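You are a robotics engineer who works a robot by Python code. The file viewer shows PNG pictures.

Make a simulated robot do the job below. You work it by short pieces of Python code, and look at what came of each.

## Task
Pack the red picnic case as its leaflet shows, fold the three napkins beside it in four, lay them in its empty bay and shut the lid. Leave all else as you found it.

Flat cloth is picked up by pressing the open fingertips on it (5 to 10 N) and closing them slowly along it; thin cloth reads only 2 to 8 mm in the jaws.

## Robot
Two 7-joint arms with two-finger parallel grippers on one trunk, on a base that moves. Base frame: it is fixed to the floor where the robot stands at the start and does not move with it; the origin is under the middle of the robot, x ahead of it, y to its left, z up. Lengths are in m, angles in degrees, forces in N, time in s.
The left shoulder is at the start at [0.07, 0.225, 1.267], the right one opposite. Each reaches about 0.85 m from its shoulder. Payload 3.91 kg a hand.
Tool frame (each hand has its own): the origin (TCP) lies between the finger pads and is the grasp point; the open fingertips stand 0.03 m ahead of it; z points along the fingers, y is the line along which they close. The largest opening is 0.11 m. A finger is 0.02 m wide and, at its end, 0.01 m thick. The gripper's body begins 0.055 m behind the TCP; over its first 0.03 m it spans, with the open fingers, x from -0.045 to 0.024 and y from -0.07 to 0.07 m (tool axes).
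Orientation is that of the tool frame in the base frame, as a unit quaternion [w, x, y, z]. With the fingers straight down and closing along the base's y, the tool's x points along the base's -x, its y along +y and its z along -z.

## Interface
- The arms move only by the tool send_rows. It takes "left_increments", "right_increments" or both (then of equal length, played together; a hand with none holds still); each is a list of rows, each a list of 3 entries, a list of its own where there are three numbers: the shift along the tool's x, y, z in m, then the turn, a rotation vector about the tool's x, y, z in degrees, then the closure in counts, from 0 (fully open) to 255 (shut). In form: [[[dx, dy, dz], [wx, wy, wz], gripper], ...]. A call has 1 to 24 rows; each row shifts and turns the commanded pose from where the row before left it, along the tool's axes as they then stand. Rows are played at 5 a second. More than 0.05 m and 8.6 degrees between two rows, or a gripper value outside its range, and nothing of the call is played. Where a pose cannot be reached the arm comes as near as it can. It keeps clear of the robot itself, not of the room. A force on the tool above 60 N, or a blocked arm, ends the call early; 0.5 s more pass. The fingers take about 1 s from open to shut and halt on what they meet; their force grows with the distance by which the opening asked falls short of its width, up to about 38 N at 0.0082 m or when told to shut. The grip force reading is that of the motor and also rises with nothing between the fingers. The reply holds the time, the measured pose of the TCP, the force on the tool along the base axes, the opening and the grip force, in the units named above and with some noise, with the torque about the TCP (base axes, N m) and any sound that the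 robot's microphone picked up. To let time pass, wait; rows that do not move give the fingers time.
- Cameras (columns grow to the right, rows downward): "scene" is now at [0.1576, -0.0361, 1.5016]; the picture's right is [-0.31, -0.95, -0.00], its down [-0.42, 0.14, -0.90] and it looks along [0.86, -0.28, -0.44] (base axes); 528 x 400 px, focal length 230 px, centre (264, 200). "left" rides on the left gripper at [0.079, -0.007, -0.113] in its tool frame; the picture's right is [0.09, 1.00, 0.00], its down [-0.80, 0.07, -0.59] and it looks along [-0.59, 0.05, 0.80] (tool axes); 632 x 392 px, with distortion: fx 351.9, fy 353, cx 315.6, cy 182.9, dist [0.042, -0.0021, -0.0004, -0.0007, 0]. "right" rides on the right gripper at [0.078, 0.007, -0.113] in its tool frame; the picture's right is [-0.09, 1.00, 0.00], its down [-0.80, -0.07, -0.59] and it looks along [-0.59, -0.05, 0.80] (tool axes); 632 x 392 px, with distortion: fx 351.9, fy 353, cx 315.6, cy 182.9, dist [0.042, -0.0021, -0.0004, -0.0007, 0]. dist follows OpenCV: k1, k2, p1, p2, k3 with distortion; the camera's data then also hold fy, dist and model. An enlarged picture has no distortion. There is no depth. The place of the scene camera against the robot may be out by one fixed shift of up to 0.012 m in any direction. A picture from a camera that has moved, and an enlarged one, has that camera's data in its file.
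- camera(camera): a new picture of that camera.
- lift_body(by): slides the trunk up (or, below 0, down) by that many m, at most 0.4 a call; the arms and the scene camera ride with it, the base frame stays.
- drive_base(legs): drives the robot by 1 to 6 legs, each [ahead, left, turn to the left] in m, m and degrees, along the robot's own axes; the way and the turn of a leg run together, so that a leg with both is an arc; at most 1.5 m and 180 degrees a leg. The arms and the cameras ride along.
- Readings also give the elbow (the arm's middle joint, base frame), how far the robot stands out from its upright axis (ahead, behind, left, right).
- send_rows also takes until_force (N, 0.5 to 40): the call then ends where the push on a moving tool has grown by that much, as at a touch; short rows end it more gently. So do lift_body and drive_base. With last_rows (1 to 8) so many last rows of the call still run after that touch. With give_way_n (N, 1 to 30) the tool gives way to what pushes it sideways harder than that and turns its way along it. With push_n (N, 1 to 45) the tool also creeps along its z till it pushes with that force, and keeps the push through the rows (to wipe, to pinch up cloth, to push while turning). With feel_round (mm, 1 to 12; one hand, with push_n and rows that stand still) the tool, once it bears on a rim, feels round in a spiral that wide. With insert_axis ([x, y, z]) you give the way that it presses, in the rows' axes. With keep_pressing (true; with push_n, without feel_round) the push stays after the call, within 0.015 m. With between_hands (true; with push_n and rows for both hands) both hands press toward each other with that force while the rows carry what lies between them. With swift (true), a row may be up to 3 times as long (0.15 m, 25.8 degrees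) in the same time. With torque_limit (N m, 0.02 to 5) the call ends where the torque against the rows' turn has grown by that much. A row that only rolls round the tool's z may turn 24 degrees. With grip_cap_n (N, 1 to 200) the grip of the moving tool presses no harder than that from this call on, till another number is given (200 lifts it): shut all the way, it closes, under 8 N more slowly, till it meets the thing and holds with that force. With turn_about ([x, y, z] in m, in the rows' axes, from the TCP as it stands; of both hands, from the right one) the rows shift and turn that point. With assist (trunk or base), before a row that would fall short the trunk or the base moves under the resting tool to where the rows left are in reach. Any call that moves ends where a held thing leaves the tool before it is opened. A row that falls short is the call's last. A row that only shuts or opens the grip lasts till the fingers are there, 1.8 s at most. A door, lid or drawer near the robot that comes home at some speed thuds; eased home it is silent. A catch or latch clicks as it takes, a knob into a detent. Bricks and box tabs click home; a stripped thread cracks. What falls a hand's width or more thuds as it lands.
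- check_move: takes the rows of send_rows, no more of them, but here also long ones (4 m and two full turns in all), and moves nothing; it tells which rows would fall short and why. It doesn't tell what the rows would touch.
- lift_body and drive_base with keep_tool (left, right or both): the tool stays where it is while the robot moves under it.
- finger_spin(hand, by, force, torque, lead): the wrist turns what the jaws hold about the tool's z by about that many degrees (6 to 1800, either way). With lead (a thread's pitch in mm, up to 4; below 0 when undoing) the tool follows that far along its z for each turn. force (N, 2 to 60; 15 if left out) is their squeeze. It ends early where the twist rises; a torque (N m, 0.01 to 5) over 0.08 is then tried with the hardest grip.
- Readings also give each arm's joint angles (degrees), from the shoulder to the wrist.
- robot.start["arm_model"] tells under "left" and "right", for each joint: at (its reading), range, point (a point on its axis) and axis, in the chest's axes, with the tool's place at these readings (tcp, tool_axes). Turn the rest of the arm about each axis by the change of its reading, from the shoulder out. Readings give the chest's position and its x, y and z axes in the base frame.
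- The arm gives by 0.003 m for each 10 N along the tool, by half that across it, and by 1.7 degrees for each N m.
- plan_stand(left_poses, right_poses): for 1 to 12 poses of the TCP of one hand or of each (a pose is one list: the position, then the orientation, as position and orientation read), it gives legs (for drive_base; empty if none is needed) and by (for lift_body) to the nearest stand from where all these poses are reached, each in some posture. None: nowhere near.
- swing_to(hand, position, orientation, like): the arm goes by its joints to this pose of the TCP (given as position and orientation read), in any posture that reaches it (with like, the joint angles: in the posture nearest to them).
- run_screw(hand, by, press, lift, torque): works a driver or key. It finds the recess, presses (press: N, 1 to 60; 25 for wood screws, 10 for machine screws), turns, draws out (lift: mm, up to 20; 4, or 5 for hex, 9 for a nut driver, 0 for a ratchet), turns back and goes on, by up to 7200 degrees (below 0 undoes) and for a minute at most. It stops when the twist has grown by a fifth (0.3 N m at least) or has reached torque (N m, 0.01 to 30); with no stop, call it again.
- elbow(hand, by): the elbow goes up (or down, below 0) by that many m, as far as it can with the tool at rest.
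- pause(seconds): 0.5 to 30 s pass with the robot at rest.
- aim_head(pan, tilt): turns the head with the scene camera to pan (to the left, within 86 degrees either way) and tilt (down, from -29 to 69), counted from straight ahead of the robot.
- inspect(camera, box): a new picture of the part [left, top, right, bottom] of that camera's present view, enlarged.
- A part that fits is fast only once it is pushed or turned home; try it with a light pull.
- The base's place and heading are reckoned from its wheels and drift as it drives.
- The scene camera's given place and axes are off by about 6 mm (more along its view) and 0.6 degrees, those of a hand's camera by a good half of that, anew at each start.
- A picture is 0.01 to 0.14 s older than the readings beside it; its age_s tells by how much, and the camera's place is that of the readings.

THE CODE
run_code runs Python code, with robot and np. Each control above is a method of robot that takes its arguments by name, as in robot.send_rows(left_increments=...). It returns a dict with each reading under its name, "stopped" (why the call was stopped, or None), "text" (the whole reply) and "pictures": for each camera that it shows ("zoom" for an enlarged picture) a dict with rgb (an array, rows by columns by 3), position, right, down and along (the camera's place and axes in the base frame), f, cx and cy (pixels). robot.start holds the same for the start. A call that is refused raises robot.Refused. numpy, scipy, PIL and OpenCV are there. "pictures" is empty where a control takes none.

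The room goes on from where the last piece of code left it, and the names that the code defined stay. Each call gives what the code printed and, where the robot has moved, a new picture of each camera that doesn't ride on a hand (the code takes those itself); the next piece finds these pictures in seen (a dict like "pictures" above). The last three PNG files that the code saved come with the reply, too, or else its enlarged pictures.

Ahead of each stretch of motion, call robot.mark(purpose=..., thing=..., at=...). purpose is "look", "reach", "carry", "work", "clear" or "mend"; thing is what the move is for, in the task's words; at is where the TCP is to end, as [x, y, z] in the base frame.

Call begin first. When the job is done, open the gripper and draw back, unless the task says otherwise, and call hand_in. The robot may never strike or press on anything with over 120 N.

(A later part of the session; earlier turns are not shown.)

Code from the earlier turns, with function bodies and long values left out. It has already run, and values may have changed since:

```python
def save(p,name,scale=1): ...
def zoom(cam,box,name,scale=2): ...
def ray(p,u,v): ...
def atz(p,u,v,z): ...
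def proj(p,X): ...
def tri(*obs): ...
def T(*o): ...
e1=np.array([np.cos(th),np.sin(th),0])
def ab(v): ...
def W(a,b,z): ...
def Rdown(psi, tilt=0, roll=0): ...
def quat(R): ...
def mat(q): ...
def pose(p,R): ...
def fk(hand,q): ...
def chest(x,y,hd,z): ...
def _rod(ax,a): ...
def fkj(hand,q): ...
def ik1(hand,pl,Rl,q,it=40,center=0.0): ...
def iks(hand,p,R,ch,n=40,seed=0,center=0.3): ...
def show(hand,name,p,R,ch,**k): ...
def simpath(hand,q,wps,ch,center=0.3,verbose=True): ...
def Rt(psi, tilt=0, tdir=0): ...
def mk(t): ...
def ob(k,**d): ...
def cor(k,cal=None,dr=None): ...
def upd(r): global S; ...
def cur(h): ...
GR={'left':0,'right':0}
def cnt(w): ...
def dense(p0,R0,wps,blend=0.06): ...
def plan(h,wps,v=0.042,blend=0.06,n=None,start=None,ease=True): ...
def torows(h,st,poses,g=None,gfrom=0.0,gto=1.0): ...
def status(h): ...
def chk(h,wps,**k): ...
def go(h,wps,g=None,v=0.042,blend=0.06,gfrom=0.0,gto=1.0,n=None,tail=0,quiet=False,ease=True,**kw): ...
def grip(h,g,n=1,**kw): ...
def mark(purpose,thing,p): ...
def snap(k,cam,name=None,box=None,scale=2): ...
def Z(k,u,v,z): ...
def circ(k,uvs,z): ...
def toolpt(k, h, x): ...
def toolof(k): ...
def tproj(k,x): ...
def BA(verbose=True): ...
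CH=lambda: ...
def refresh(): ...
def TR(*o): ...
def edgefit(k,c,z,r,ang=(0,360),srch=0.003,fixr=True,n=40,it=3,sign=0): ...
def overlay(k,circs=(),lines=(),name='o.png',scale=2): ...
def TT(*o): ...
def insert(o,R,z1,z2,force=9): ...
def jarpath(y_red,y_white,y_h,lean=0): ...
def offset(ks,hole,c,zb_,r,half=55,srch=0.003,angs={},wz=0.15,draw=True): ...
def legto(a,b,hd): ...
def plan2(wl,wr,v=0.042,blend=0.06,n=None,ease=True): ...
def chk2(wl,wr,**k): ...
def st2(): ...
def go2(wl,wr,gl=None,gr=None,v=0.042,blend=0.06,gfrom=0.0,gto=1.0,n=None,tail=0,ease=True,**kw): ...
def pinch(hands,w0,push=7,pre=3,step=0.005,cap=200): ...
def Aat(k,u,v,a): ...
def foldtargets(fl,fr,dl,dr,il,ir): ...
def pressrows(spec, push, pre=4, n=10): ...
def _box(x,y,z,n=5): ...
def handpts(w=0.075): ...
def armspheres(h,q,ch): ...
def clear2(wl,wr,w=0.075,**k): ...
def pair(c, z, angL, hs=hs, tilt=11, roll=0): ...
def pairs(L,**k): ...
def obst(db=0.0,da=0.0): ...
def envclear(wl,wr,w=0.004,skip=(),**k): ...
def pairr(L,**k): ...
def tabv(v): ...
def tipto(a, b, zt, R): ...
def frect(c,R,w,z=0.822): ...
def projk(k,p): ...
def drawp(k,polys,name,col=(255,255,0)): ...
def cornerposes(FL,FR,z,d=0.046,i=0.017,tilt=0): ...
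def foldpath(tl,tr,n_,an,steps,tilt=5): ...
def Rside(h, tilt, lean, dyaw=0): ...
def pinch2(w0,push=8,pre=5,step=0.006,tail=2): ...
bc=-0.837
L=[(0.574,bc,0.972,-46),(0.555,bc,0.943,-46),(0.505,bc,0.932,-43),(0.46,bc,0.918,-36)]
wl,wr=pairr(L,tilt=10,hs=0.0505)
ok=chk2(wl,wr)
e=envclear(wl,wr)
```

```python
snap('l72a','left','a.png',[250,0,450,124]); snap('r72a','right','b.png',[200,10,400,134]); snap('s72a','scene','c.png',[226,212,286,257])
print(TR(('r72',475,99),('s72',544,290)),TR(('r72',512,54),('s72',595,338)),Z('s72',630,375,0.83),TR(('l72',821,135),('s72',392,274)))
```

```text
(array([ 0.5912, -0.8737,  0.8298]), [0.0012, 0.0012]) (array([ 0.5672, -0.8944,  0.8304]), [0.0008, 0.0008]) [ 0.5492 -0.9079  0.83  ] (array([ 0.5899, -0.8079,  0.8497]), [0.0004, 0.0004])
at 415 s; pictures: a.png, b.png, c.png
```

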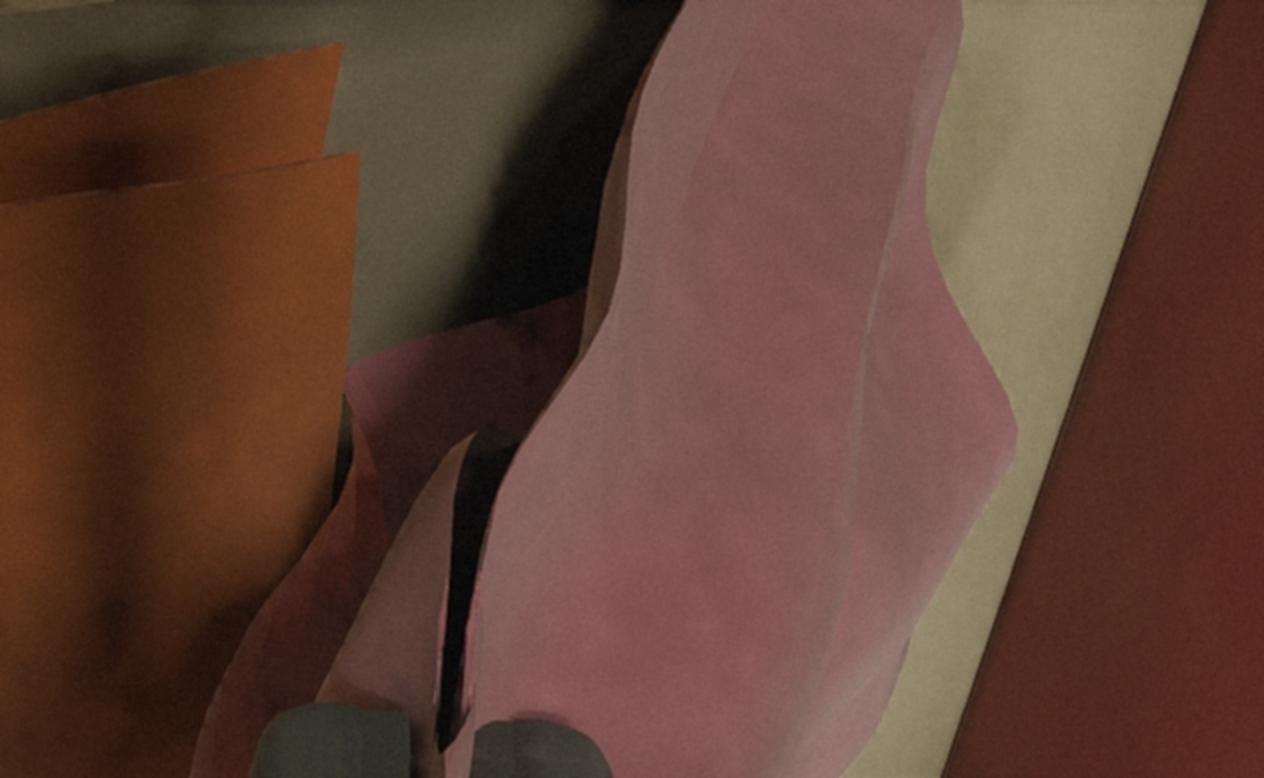

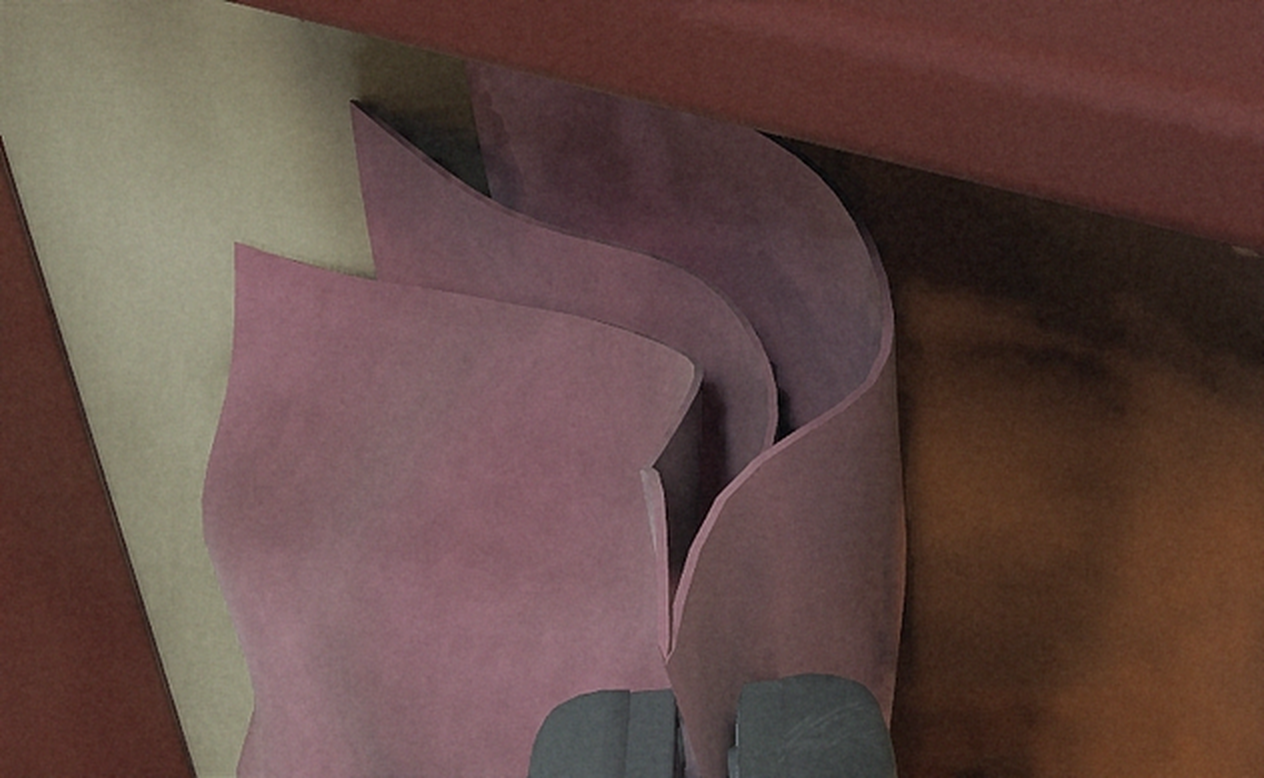

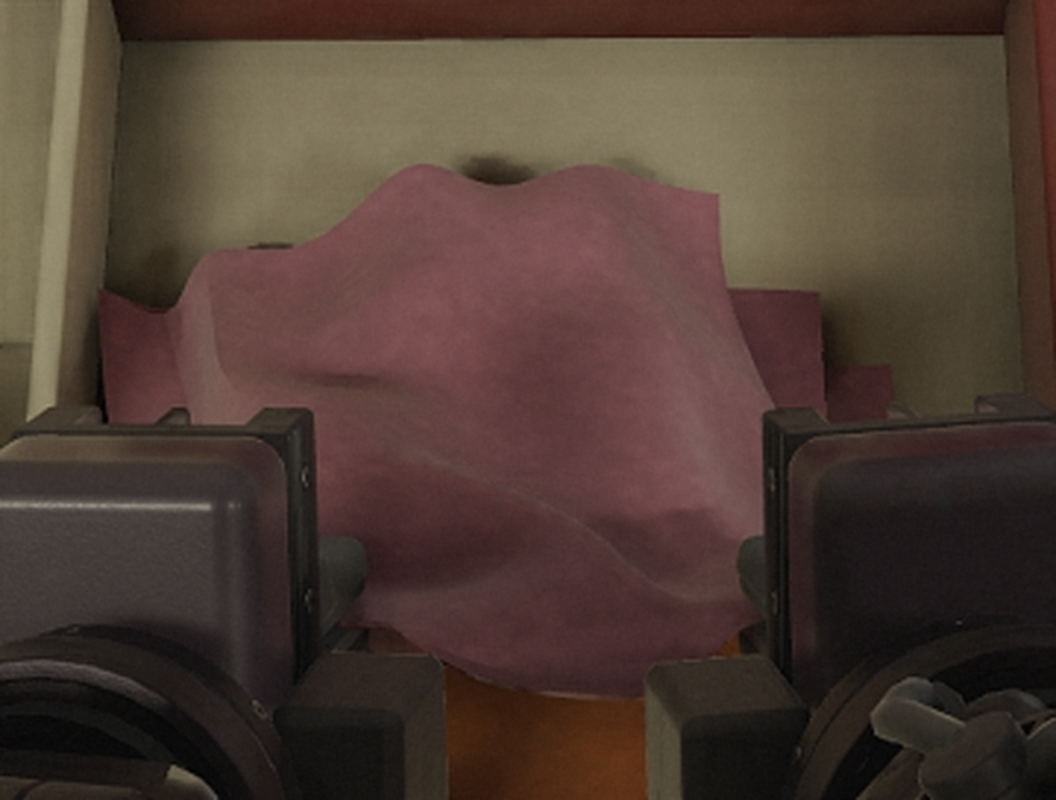

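```python
L=[(0.425,-0.840,0.900,-33),(0.398,-0.841,0.888,-28)]
wl,wr=pairr(L,tilt=10,hs=0.051)
ok=chk2(wl,wr); e=envclear(wl,wr)
if ok and e>0.006:
    go2(wl,wr,255,255,v=0.018,blend=0.02)
    snap('l73','left','a.png'); snap('r73','right','b.png'); snap('s73','scene','c.png',[220,220,300,281])
```

```text
check: 2 every row is in reach
near: {('left', 'front wall'): (0.0153, 1), ('right', 'right wall'): (0.0181, 1), ('right', 'front wall'): (0.0153, 1)}
l t 417.1 pos [ 0.3976 -0.7904  0.888 ] F [3.5, 0.8, 1.1] w 0.0024 gf 38.0 q [-32, 2, -26, 103, 16, -42, -86]
r t 417.1 pos [ 0.3983 -0.8918  0.8884] F [1.7, -0.2, 0.6] w 0.0029 gf 17.7 q [57, 28, -127, 102, -4, -55, 36]
at 417 s; pictures: scene, a.png, b.png, c.png
```

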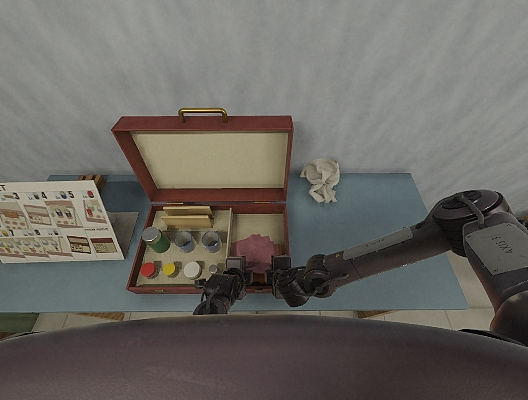

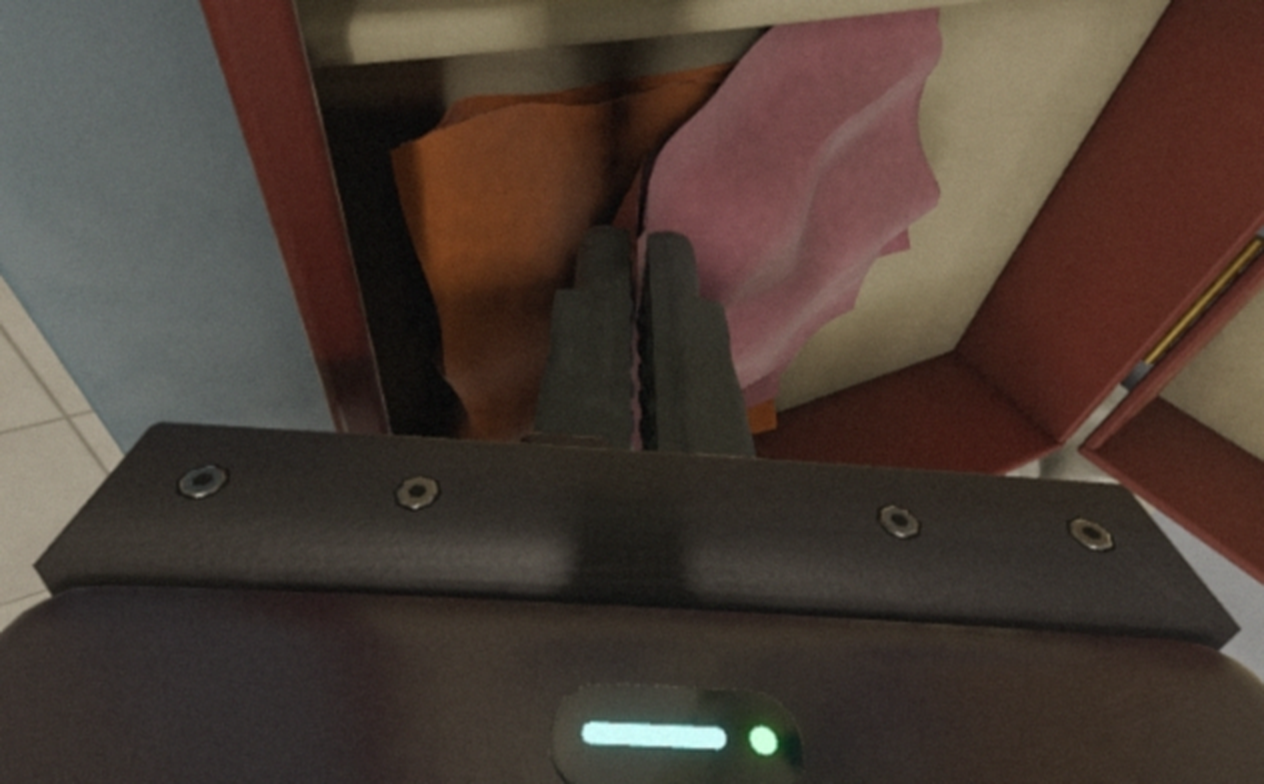

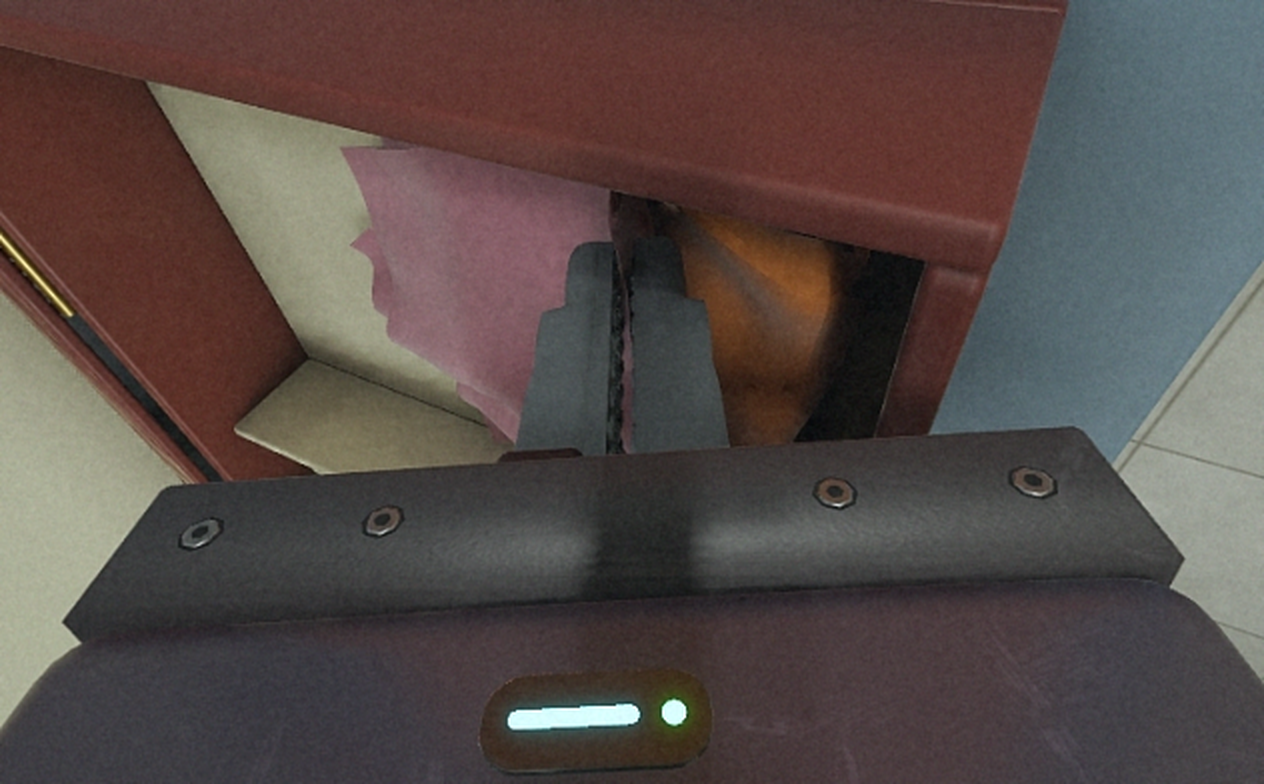

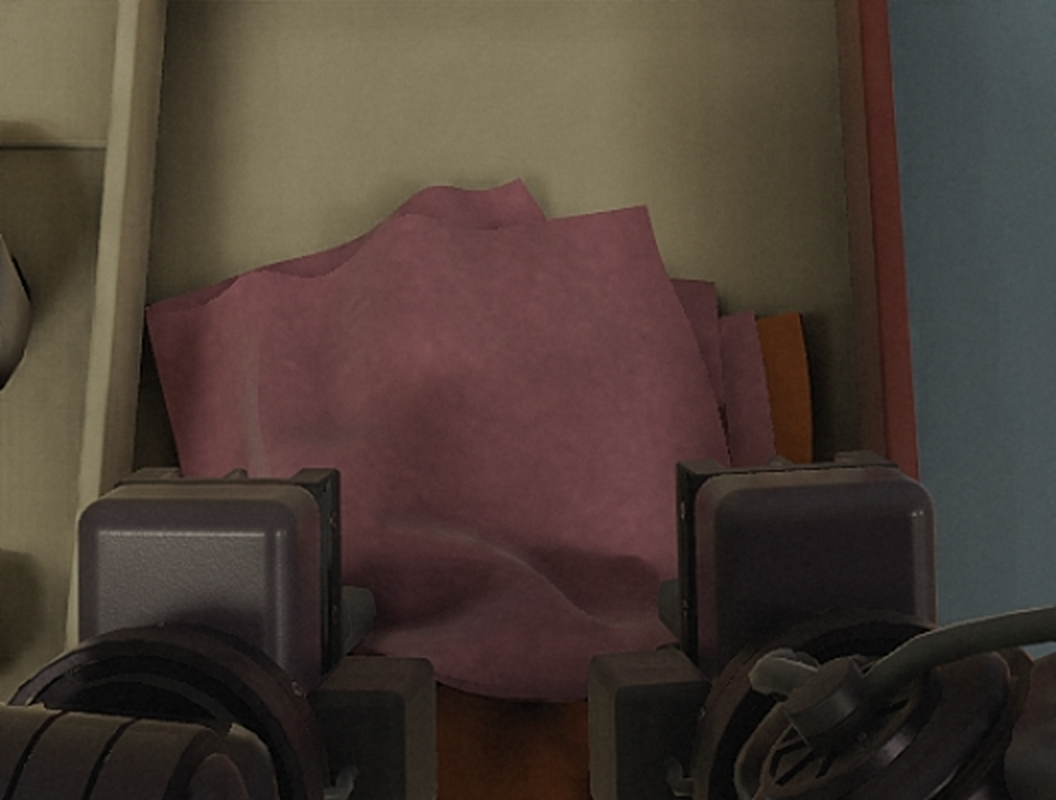

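```python
bc=-0.841
print([Z('s73',*uv,z) for uv,z in [((648,205),0.835),((520,179),0.83),((714,282),0.833),((752,313),0.835),((147,306),0.835)]])
mark('clear','pink napkin',W(0.40,bc,1.0))
wl,wr=pairr([(0.402,bc,0.889,-28)],tilt=10,hs=0.051); e=envclear(wl,wr,w=0.028)
wl2,wr2=pairr([(0.386,bc,0.915,-26),(0.375,bc,0.955,-20),(0.42,bc,1.02,-10)],tilt=10,hs=0.051)
ok=chk2(wl+wl2,wr+wr2); e2=envclear(wl+wl2,wr+wr2,w=0.028)
if ok and e>0.005 and e2>0.005:
    go2(wl,wr,cnt(0.028),cnt(0.028),n=3,tail=1)
    go2(wl2,wr2,cnt(0.028),cnt(0.028),v=0.03)
    snap('l74','left','a.png'); snap('r74','right','b.png'); snap('s74','scene','c.png',[215,220,305,288])
```

```text
[array([ 0.5357, -0.8797,  0.835 ]), array([ 0.5467, -0.844 ,  0.83  ]), array([ 0.5132, -0.8971,  0.833 ]), array([ 0.5031, -0.9069,  0.835 ]), array([ 0.5096, -0.7413,  0.835 ])]
near: {('left', 'front wall'): (0.0147, 0), ('right', 'right wall'): (0.0183, 0), ('right', 'front wall'): (0.0147, 0)}
check: 5 every row is in reach
near: {('left', 'front wall'): (0.0162, 1), ('right', 'front wall'): (0.0163, 1)}
Traceback (most recent call last):
  File "code164", line 8, in <module>
    go2(wl,wr,cnt(0.028),cnt(0.028),n=3,tail=1)
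    ~~~^^^^^^^^^^^^^^^^^^^^^^^^^^^^^^^^^^^^^^^^
  File "code73", line 24, in go2
    st2(); return r
    ~~~^^
  File "code73", line 13, in st2
    p,R=cur(h); print(h[0],'t',S['time_s'],'pos',ab(p),'F',S[h+'_ft_force'],'w',S[h+'_grip_width'],'gf',S[h+'_grip_force'],'q',np.round(S[h+'_joint angles']).astype(int).tolist())
                                                 ~~^^^
  File "code11", line 3, in ab
    def ab(v): return np.array([v@e1,v@e2,v[2]])
                                     ~^~~
ValueError: matmul: Input operand 1 does not have enough dimensions (has 0, gufunc core with signature (n?,k),(k,m?)->(n?,m?) requires 1)
at 418 s; pictures: scene
```

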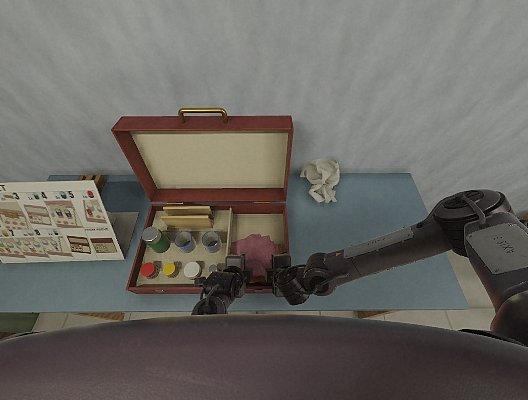

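```python
e2=np.array([-e1[1],e1[0],0.0]); print(e1,e2); st2()
wl2,wr2=pairr([(0.386,bc,0.915,-26),(0.375,bc,0.955,-20),(0.42,bc,1.02,-10)],tilt=10,hs=0.051)
GR['left']=GR['right']=cnt(0.028)
if chk2(wl2,wr2) and envclear(wl2,wr2,w=0.028)>0.005:
    go2(wl2,wr2,cnt(0.028),cnt(0.028),v=0.03)
    snap('l74','left','a.png'); snap('r74','right','b.png'); snap('s74','scene','c.png',[215,220,305,288])
```

```text
[0.9285 0.3714 0.    ] [-0.3714  0.9285  0.    ]
l t 418.0 pos [ 0.4023 -0.7901  0.8892] F [0.2, 1.0, 0.8] w 0.0284 gf 0.1 q [-31, 2, -25, 103, 16, -43, -85]
r t 418.0 pos [ 0.402  -0.8923  0.8891] F [0.6, -1.1, 0.8] w 0.0279 gf 0.1 q [57, 28, -127, 102, -5, -54, 36]
check: 5 every row is in reach
near: {('left', 'front wall'): (0.016, 0), ('right', 'front wall'): (0.0159, 0)}
l t 420.5 pos [ 0.4193 -0.7894  1.0201] F [0.4, 1.5, 0.2] w 0.0284 gf 0.1 q [-16, 7, -34, 120, 34, -88, -89]
r t 420.5 pos [ 0.4211 -0.8914  1.0188] F [0.7, -0.1, 0.9] w 0.0279 gf 0.0 q [60, 34, -92, 114, -67, -37, 67]
at 421 s; pictures: scene, a.png, b.png, c.png
```

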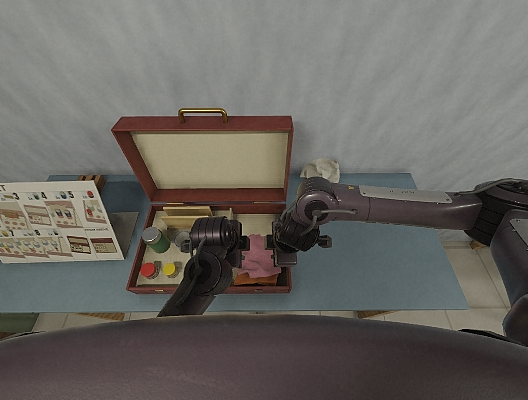

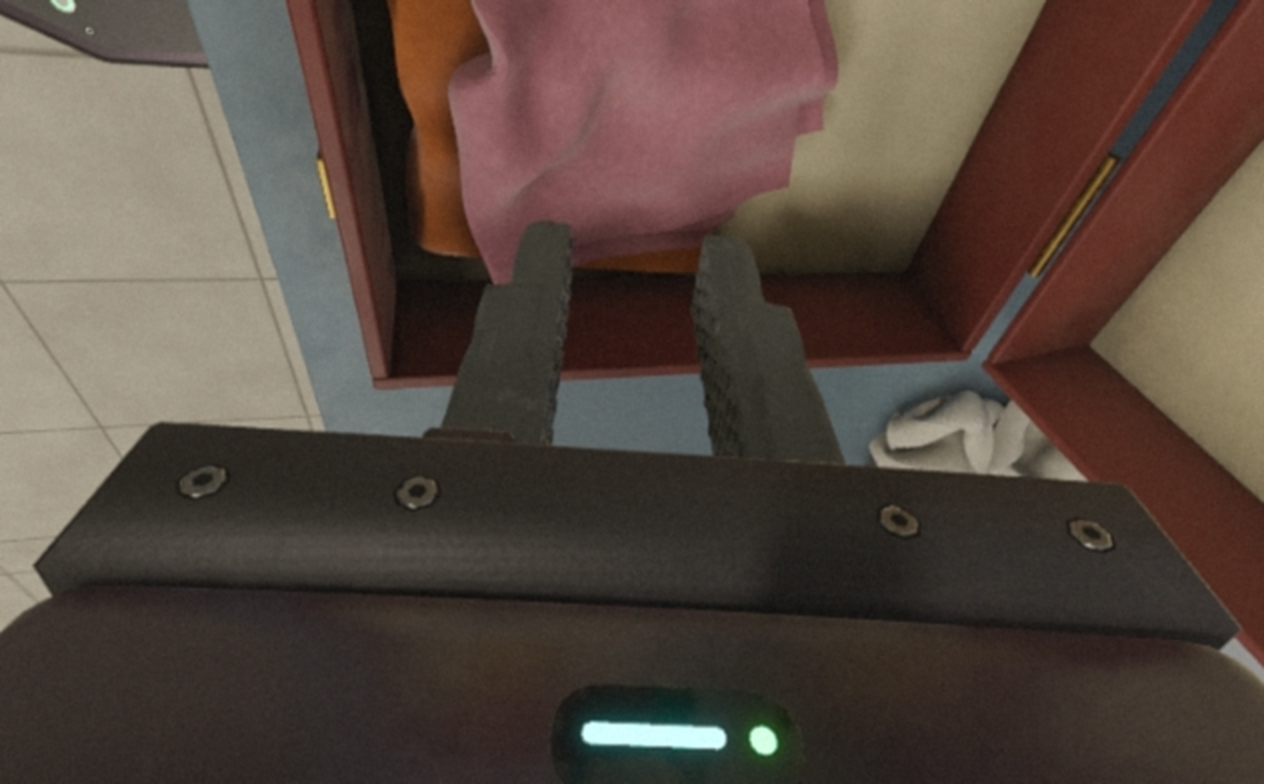

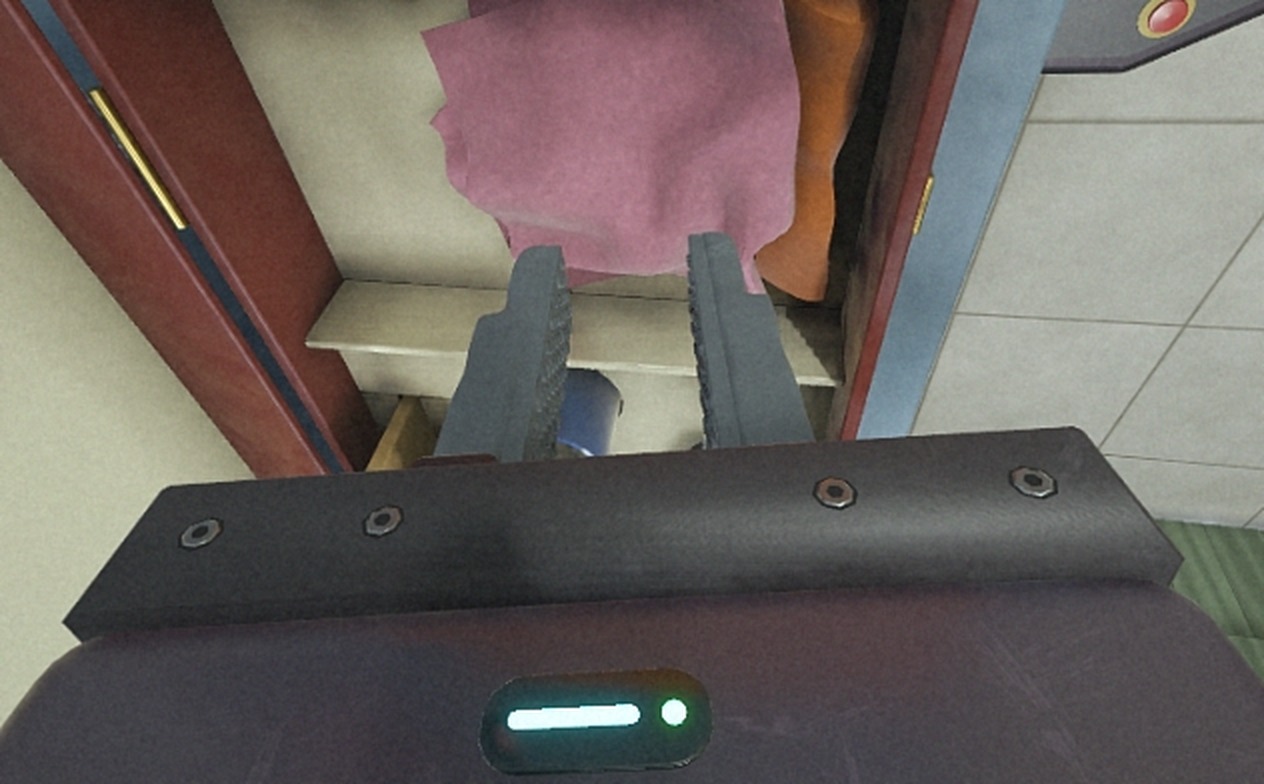

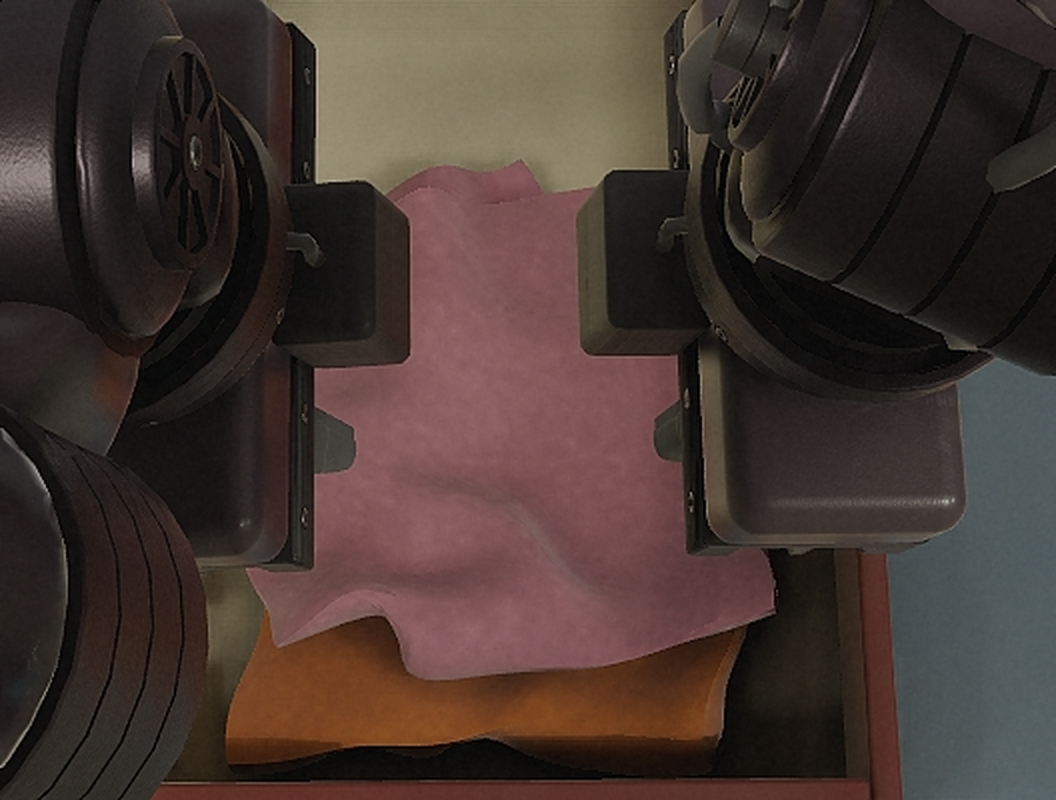

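```python
Bc=TR(('l74',823,129),('r74',430,123),('s74',521,159)); Ac=TR(('l74',790,187),('r74',421,33)); print(Bc,Ac)
RR=Rdown(90,6)
wl=[(W(0.42,-0.66,1.04),Rside('left',10,-12))]
wr=[(W(0.50,-0.86,0.97),Rside('right',8,-5)),(tipto(0.5455,-0.839,0.87,RR),RR)]
ok=chk2(wl,wr); cl=clear2(wl,wr,w=0.02); envclear(wl,wr,w=0.01)
mark('mend','pink napkin',W(0.5455,-0.84,0.86))
if ok and cl>0.008:
    go2(wl,wr,cnt(0.05),255,v=0.03)
    snap('r75','right','b.png'); snap('s75','scene','c.png',[215,205,305,273])
```

```text
(array([ 0.5454, -0.8444,  0.8357]), [0.0011, 0.0011, 0.0003]) (array([ 0.5419, -0.88  ,  0.8272]), [0.0006, 0.0006])
check: 6 every row is in reach
clearance hand-hand, arm-arm, hand-arm: [0.0441 0.0406 0.0634] at [0 0 0] of 6 {'left': [-26, -7, -6, 129, 29, -91, -115], 'right': [58, 5, -95, 53, -60, -16, 42]}
near: {}
l t 423.6 pos [ 0.4197 -0.66    1.0396] F [0.9, 1.7, 1.5] w 0.0505 gf 0.0 q [-26, -7, -5, 129, 30, -92, -117]
r t 423.6 pos [ 0.5443 -0.8434  0.9001] F [0.8, -0.7, -0.1] w 0.0 gf 30.2 q [58, 6, -95, 54, -60, -17, 43]
at 424 s; pictures: scene, b.png, c.png
```

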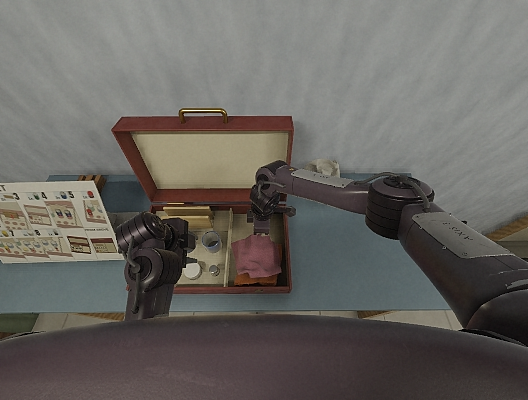

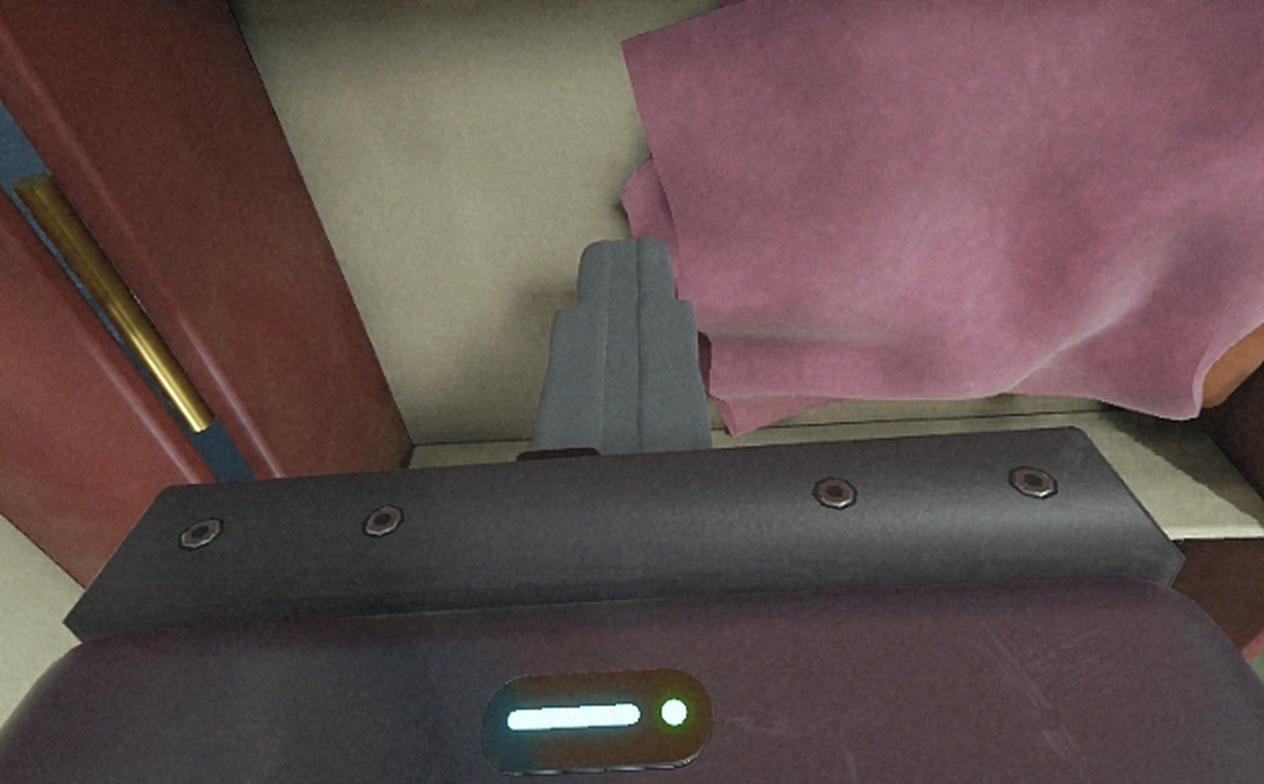

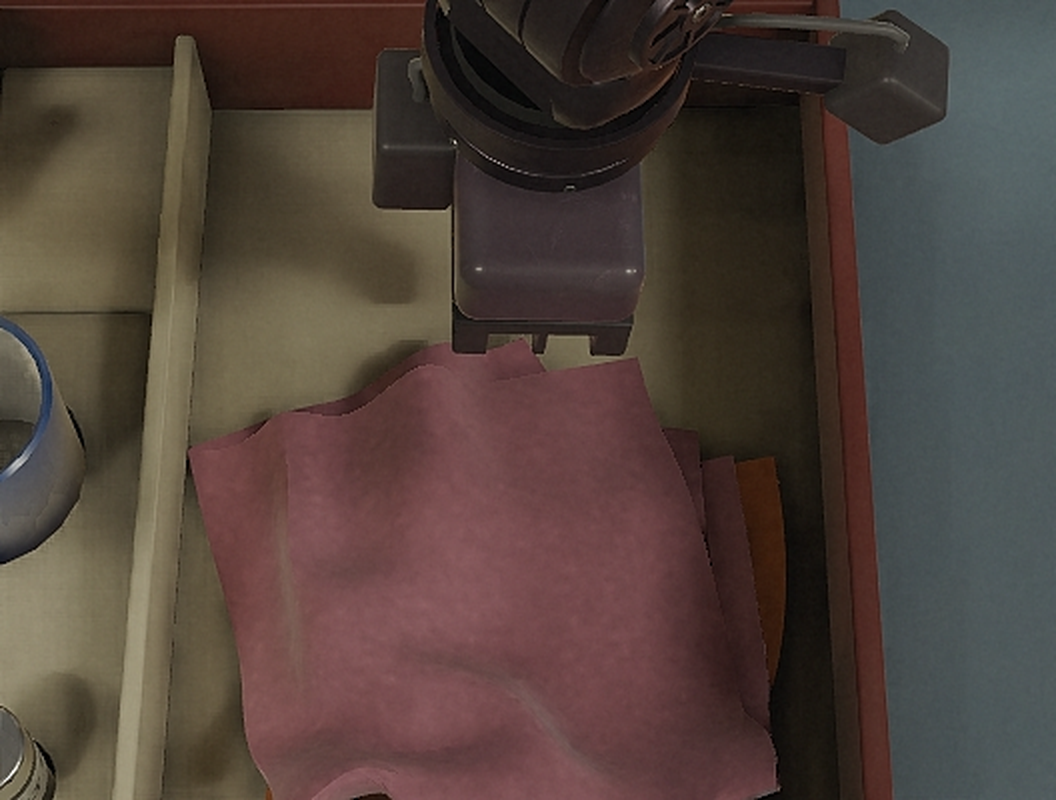

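```python
def stroke(h,segs,push=6,pre=5,g=None,step=0.006):
    p,R=cur(h); g=GR[h] if g is None else g
    rows=[[[0,0,0],[0,0,0],int(g)]]*pre
    for (da,db) in segs:
        d=R.T@(da*e1+db*e2); n=max(1,int(np.ceil(np.hypot(da,db)/step)))
        rows=rows+[[(d/n).tolist(),[0,0,0],int(g)]]*n
    rows=rows+[[[0,0,0],[0,0,0],int(g)]]
    r=upd(robot.send_rows(**{h+'_increments':rows},push_n=push))
    if r['stopped']: print('STOP',r['stopped'])
    st2(); return r
mark('mend','pink napkin',W(0.53,-0.892,0.86))
go('right',[(tipto(0.5465,-0.841,0.833,RR),RR)],g=255,n=4)
stroke('right',[(-0.001,-0.03),(-0.014,-0.022)],push=6,pre=6)
snap('r76','right','b.png'); snap('s76','scene','c.png',[215,215,305,283])
```

```text
right t 424.9 pos [ 0.5469 -0.8436  0.8627] F [1.5, -0.2, 0.6] w 0.0 gf 29.3 q [55.0, 0.7, -96.4, 43.3, -55.5, -14.1, 37.3] E [ 0.38  -1.059  1.269] stop None
    ["right joints allow a turn about the tool's z of: [210.0, -250.0]"]
    err mm [ 0.4  0.5 -0.1] deg 0.38
l t 428.8 pos [ 0.4199 -0.6597  1.039 ] F [1.0, 1.9, 1.1] w 0.0505 gf 0.1 q [-26, -7, -5, 129, 30, -92, -117]
r t 428.8 pos [ 0.534  -0.8921  0.8601] F [2.2, 4.8, 7.1] w 0.0 gf 29.3 q [54, 12, -96, 56, -54, -16, 37]
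at 429 s; pictures: scene, b.png, c.png
```

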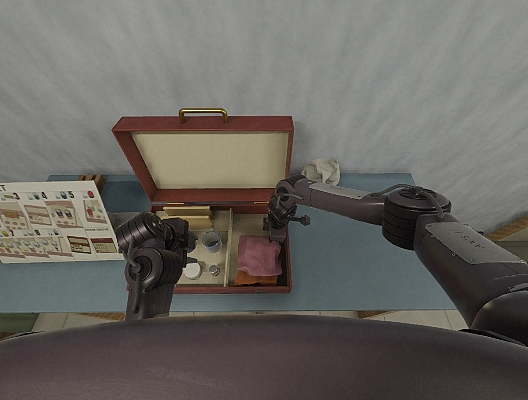

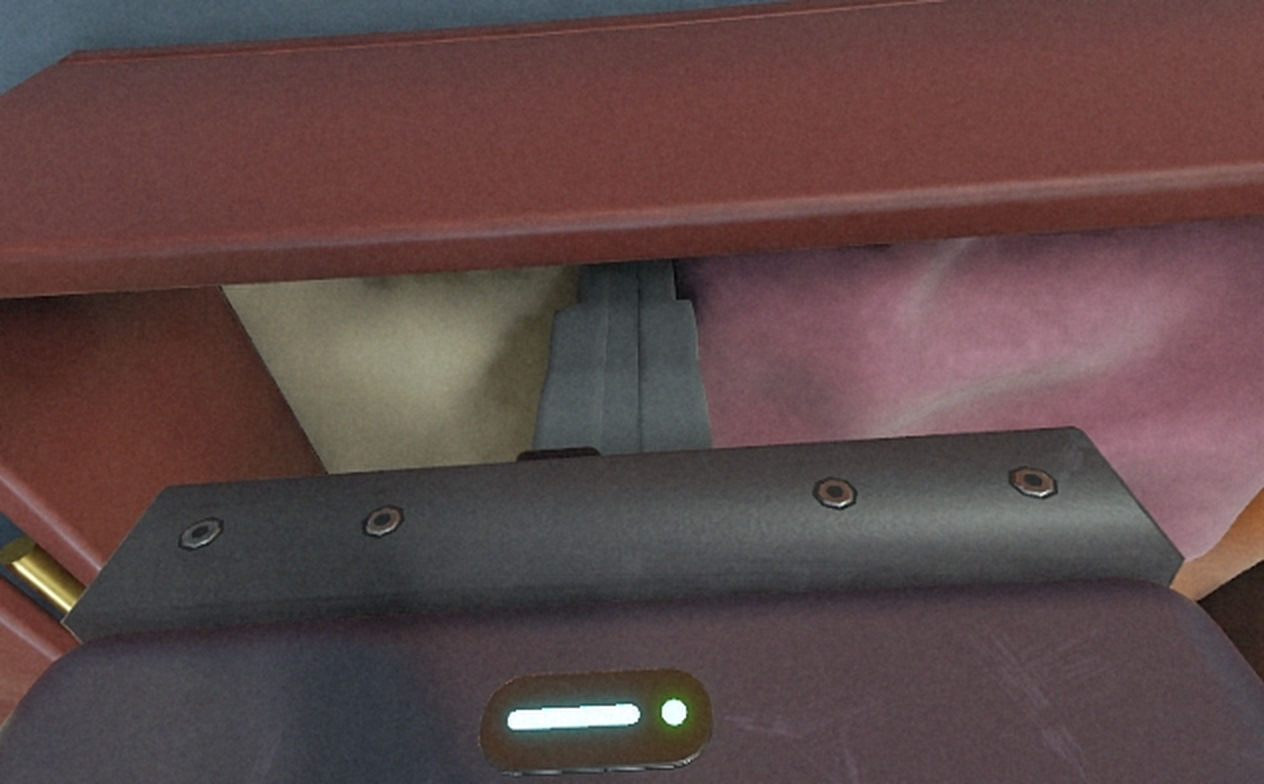

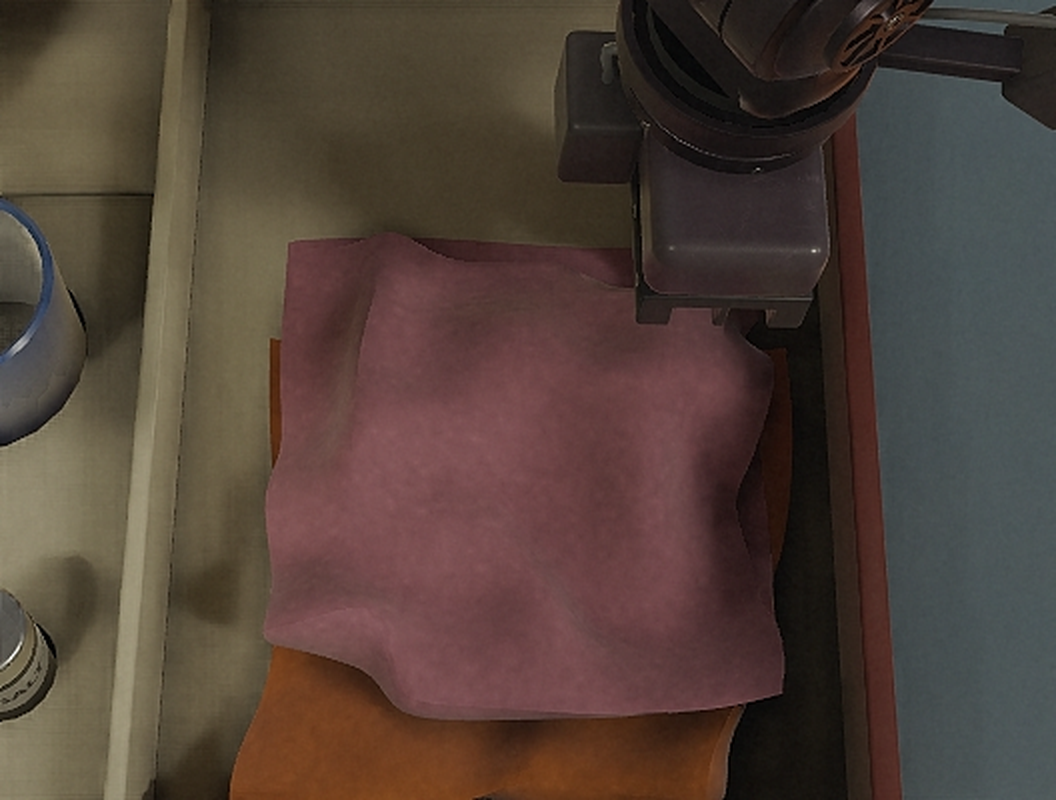

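```python
mark('clear','pink napkin',W(0.50,-0.99,1.0))
wps=[(W(0.539,-0.893,0.90),RR),(W(0.535,-0.93,0.975),Rdown(90,8))]
print(chk('right',wps)['text'][:200]); envclear([cur('left')],wps)
go('right',wps,g=255,v=0.03)
snap('r77','right','b.png'); snap('s77','scene','c.png',[215,215,305,283]); snap('l77','left','a.png')
```

```text
check: 3 every row is in reach
every row is in reach
near: {('right', 'right wall'): (0.0213, 1)}
right t 431.0 pos [ 0.533  -0.9323  0.9707] F [1.0, -1.2, 0.3] w 0.0 gf 29.5 q [61.3, 27.4, -88.2, 80.7, -67.7, -17.7, 46.2] E [ 0.375 -1.196  1.311] stop None
    ["right joints allow a turn about the tool's z of: [140.0, -250.0]"]
    err mm [-2.  -2.3 -4.3] deg 0.42
at 431 s; pictures: scene, b.png, c.png, a.png
```

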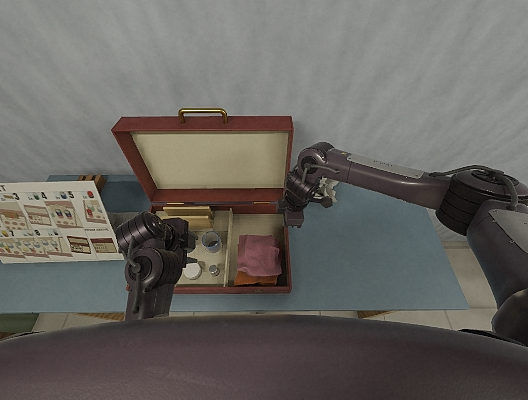

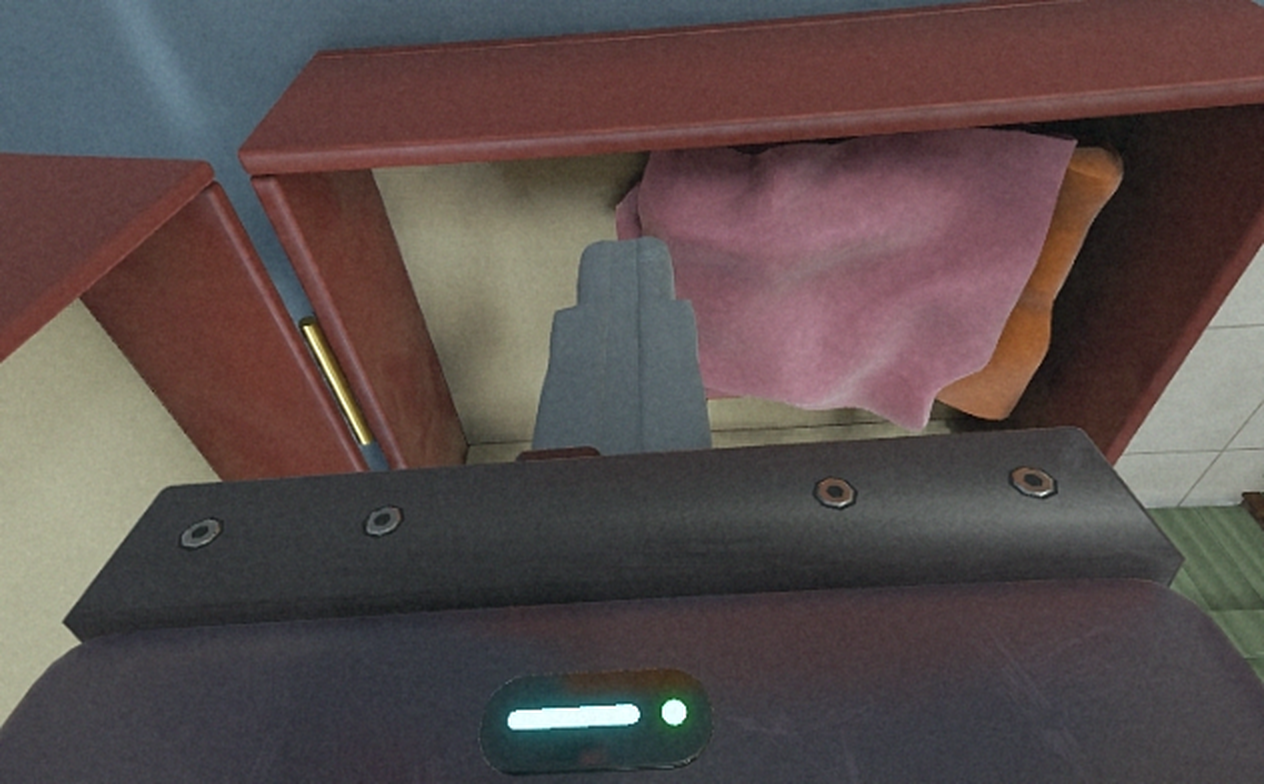

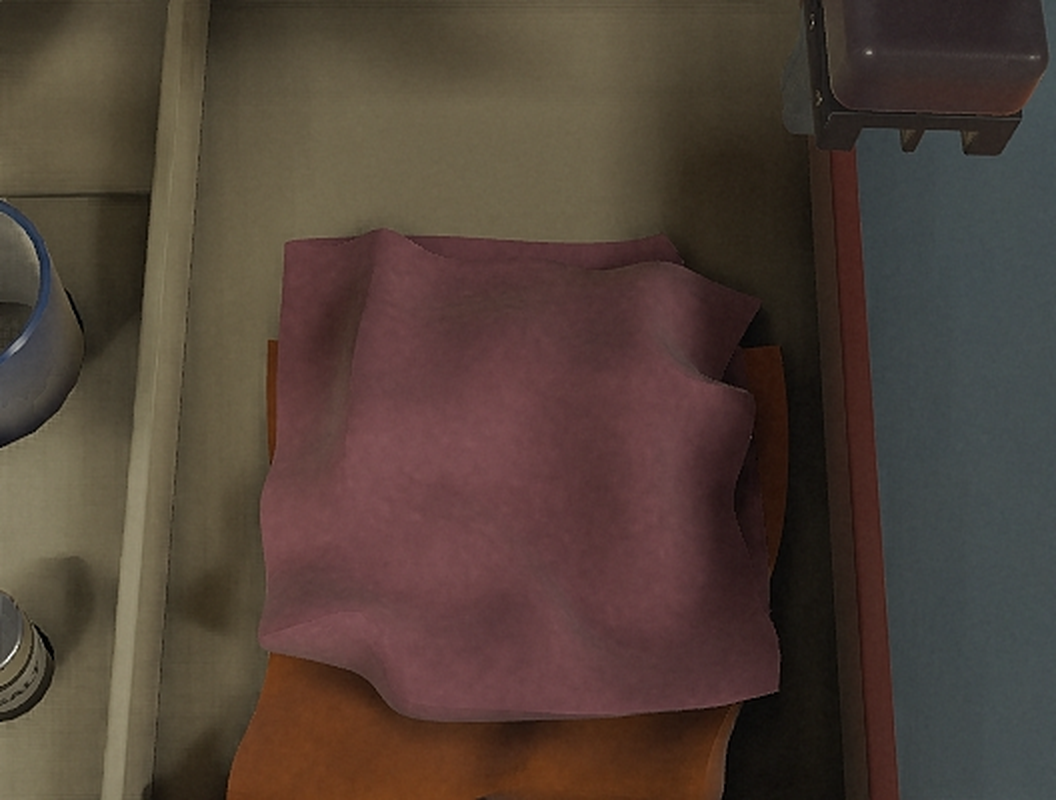

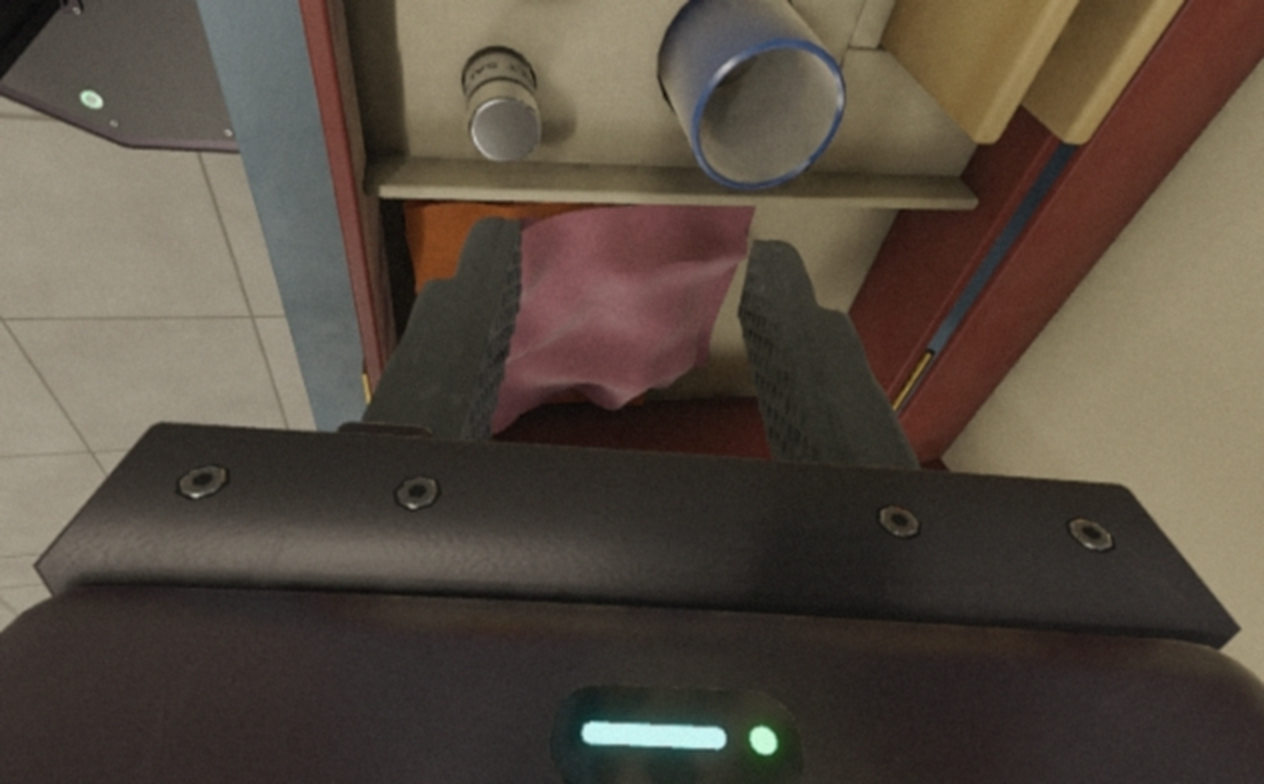

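```python
print('NL',TR(('s77',260,640),('r77',922,428)),'NR',TR(('s77',778,690),('r77',1076,141)))
print('hump',TR(('s77',752,396),('l77',615,407)),'B',TR(('s77',665,237),('r77',617,208)),'A',Z('s77',760,300,0.832),'FL',TR(('s77',286,241),('l77',755,208)))
snap('s77a','scene','a.png',[222,225,292,295])
snap('r77a','right','b.png',[290,50,580,230])
```

```text
NL (array([ 0.4092, -0.7697,  0.8597]), [0.0006, 0.0006]) NR (array([ 0.391 , -0.9121,  0.8652]), [0.0005, 0.0005])
hump (array([ 0.4787, -0.9115,  0.85  ]), [0.0017, 0.0017]) B (array([ 0.5382, -0.8879,  0.8389]), [0.0016, 0.0016]) A [ 0.5179 -0.9174  0.832 ] FL (array([ 0.5401, -0.7703,  0.8343]), [0.0004, 0.0004])
at 431 s; pictures: a.png, b.png
```

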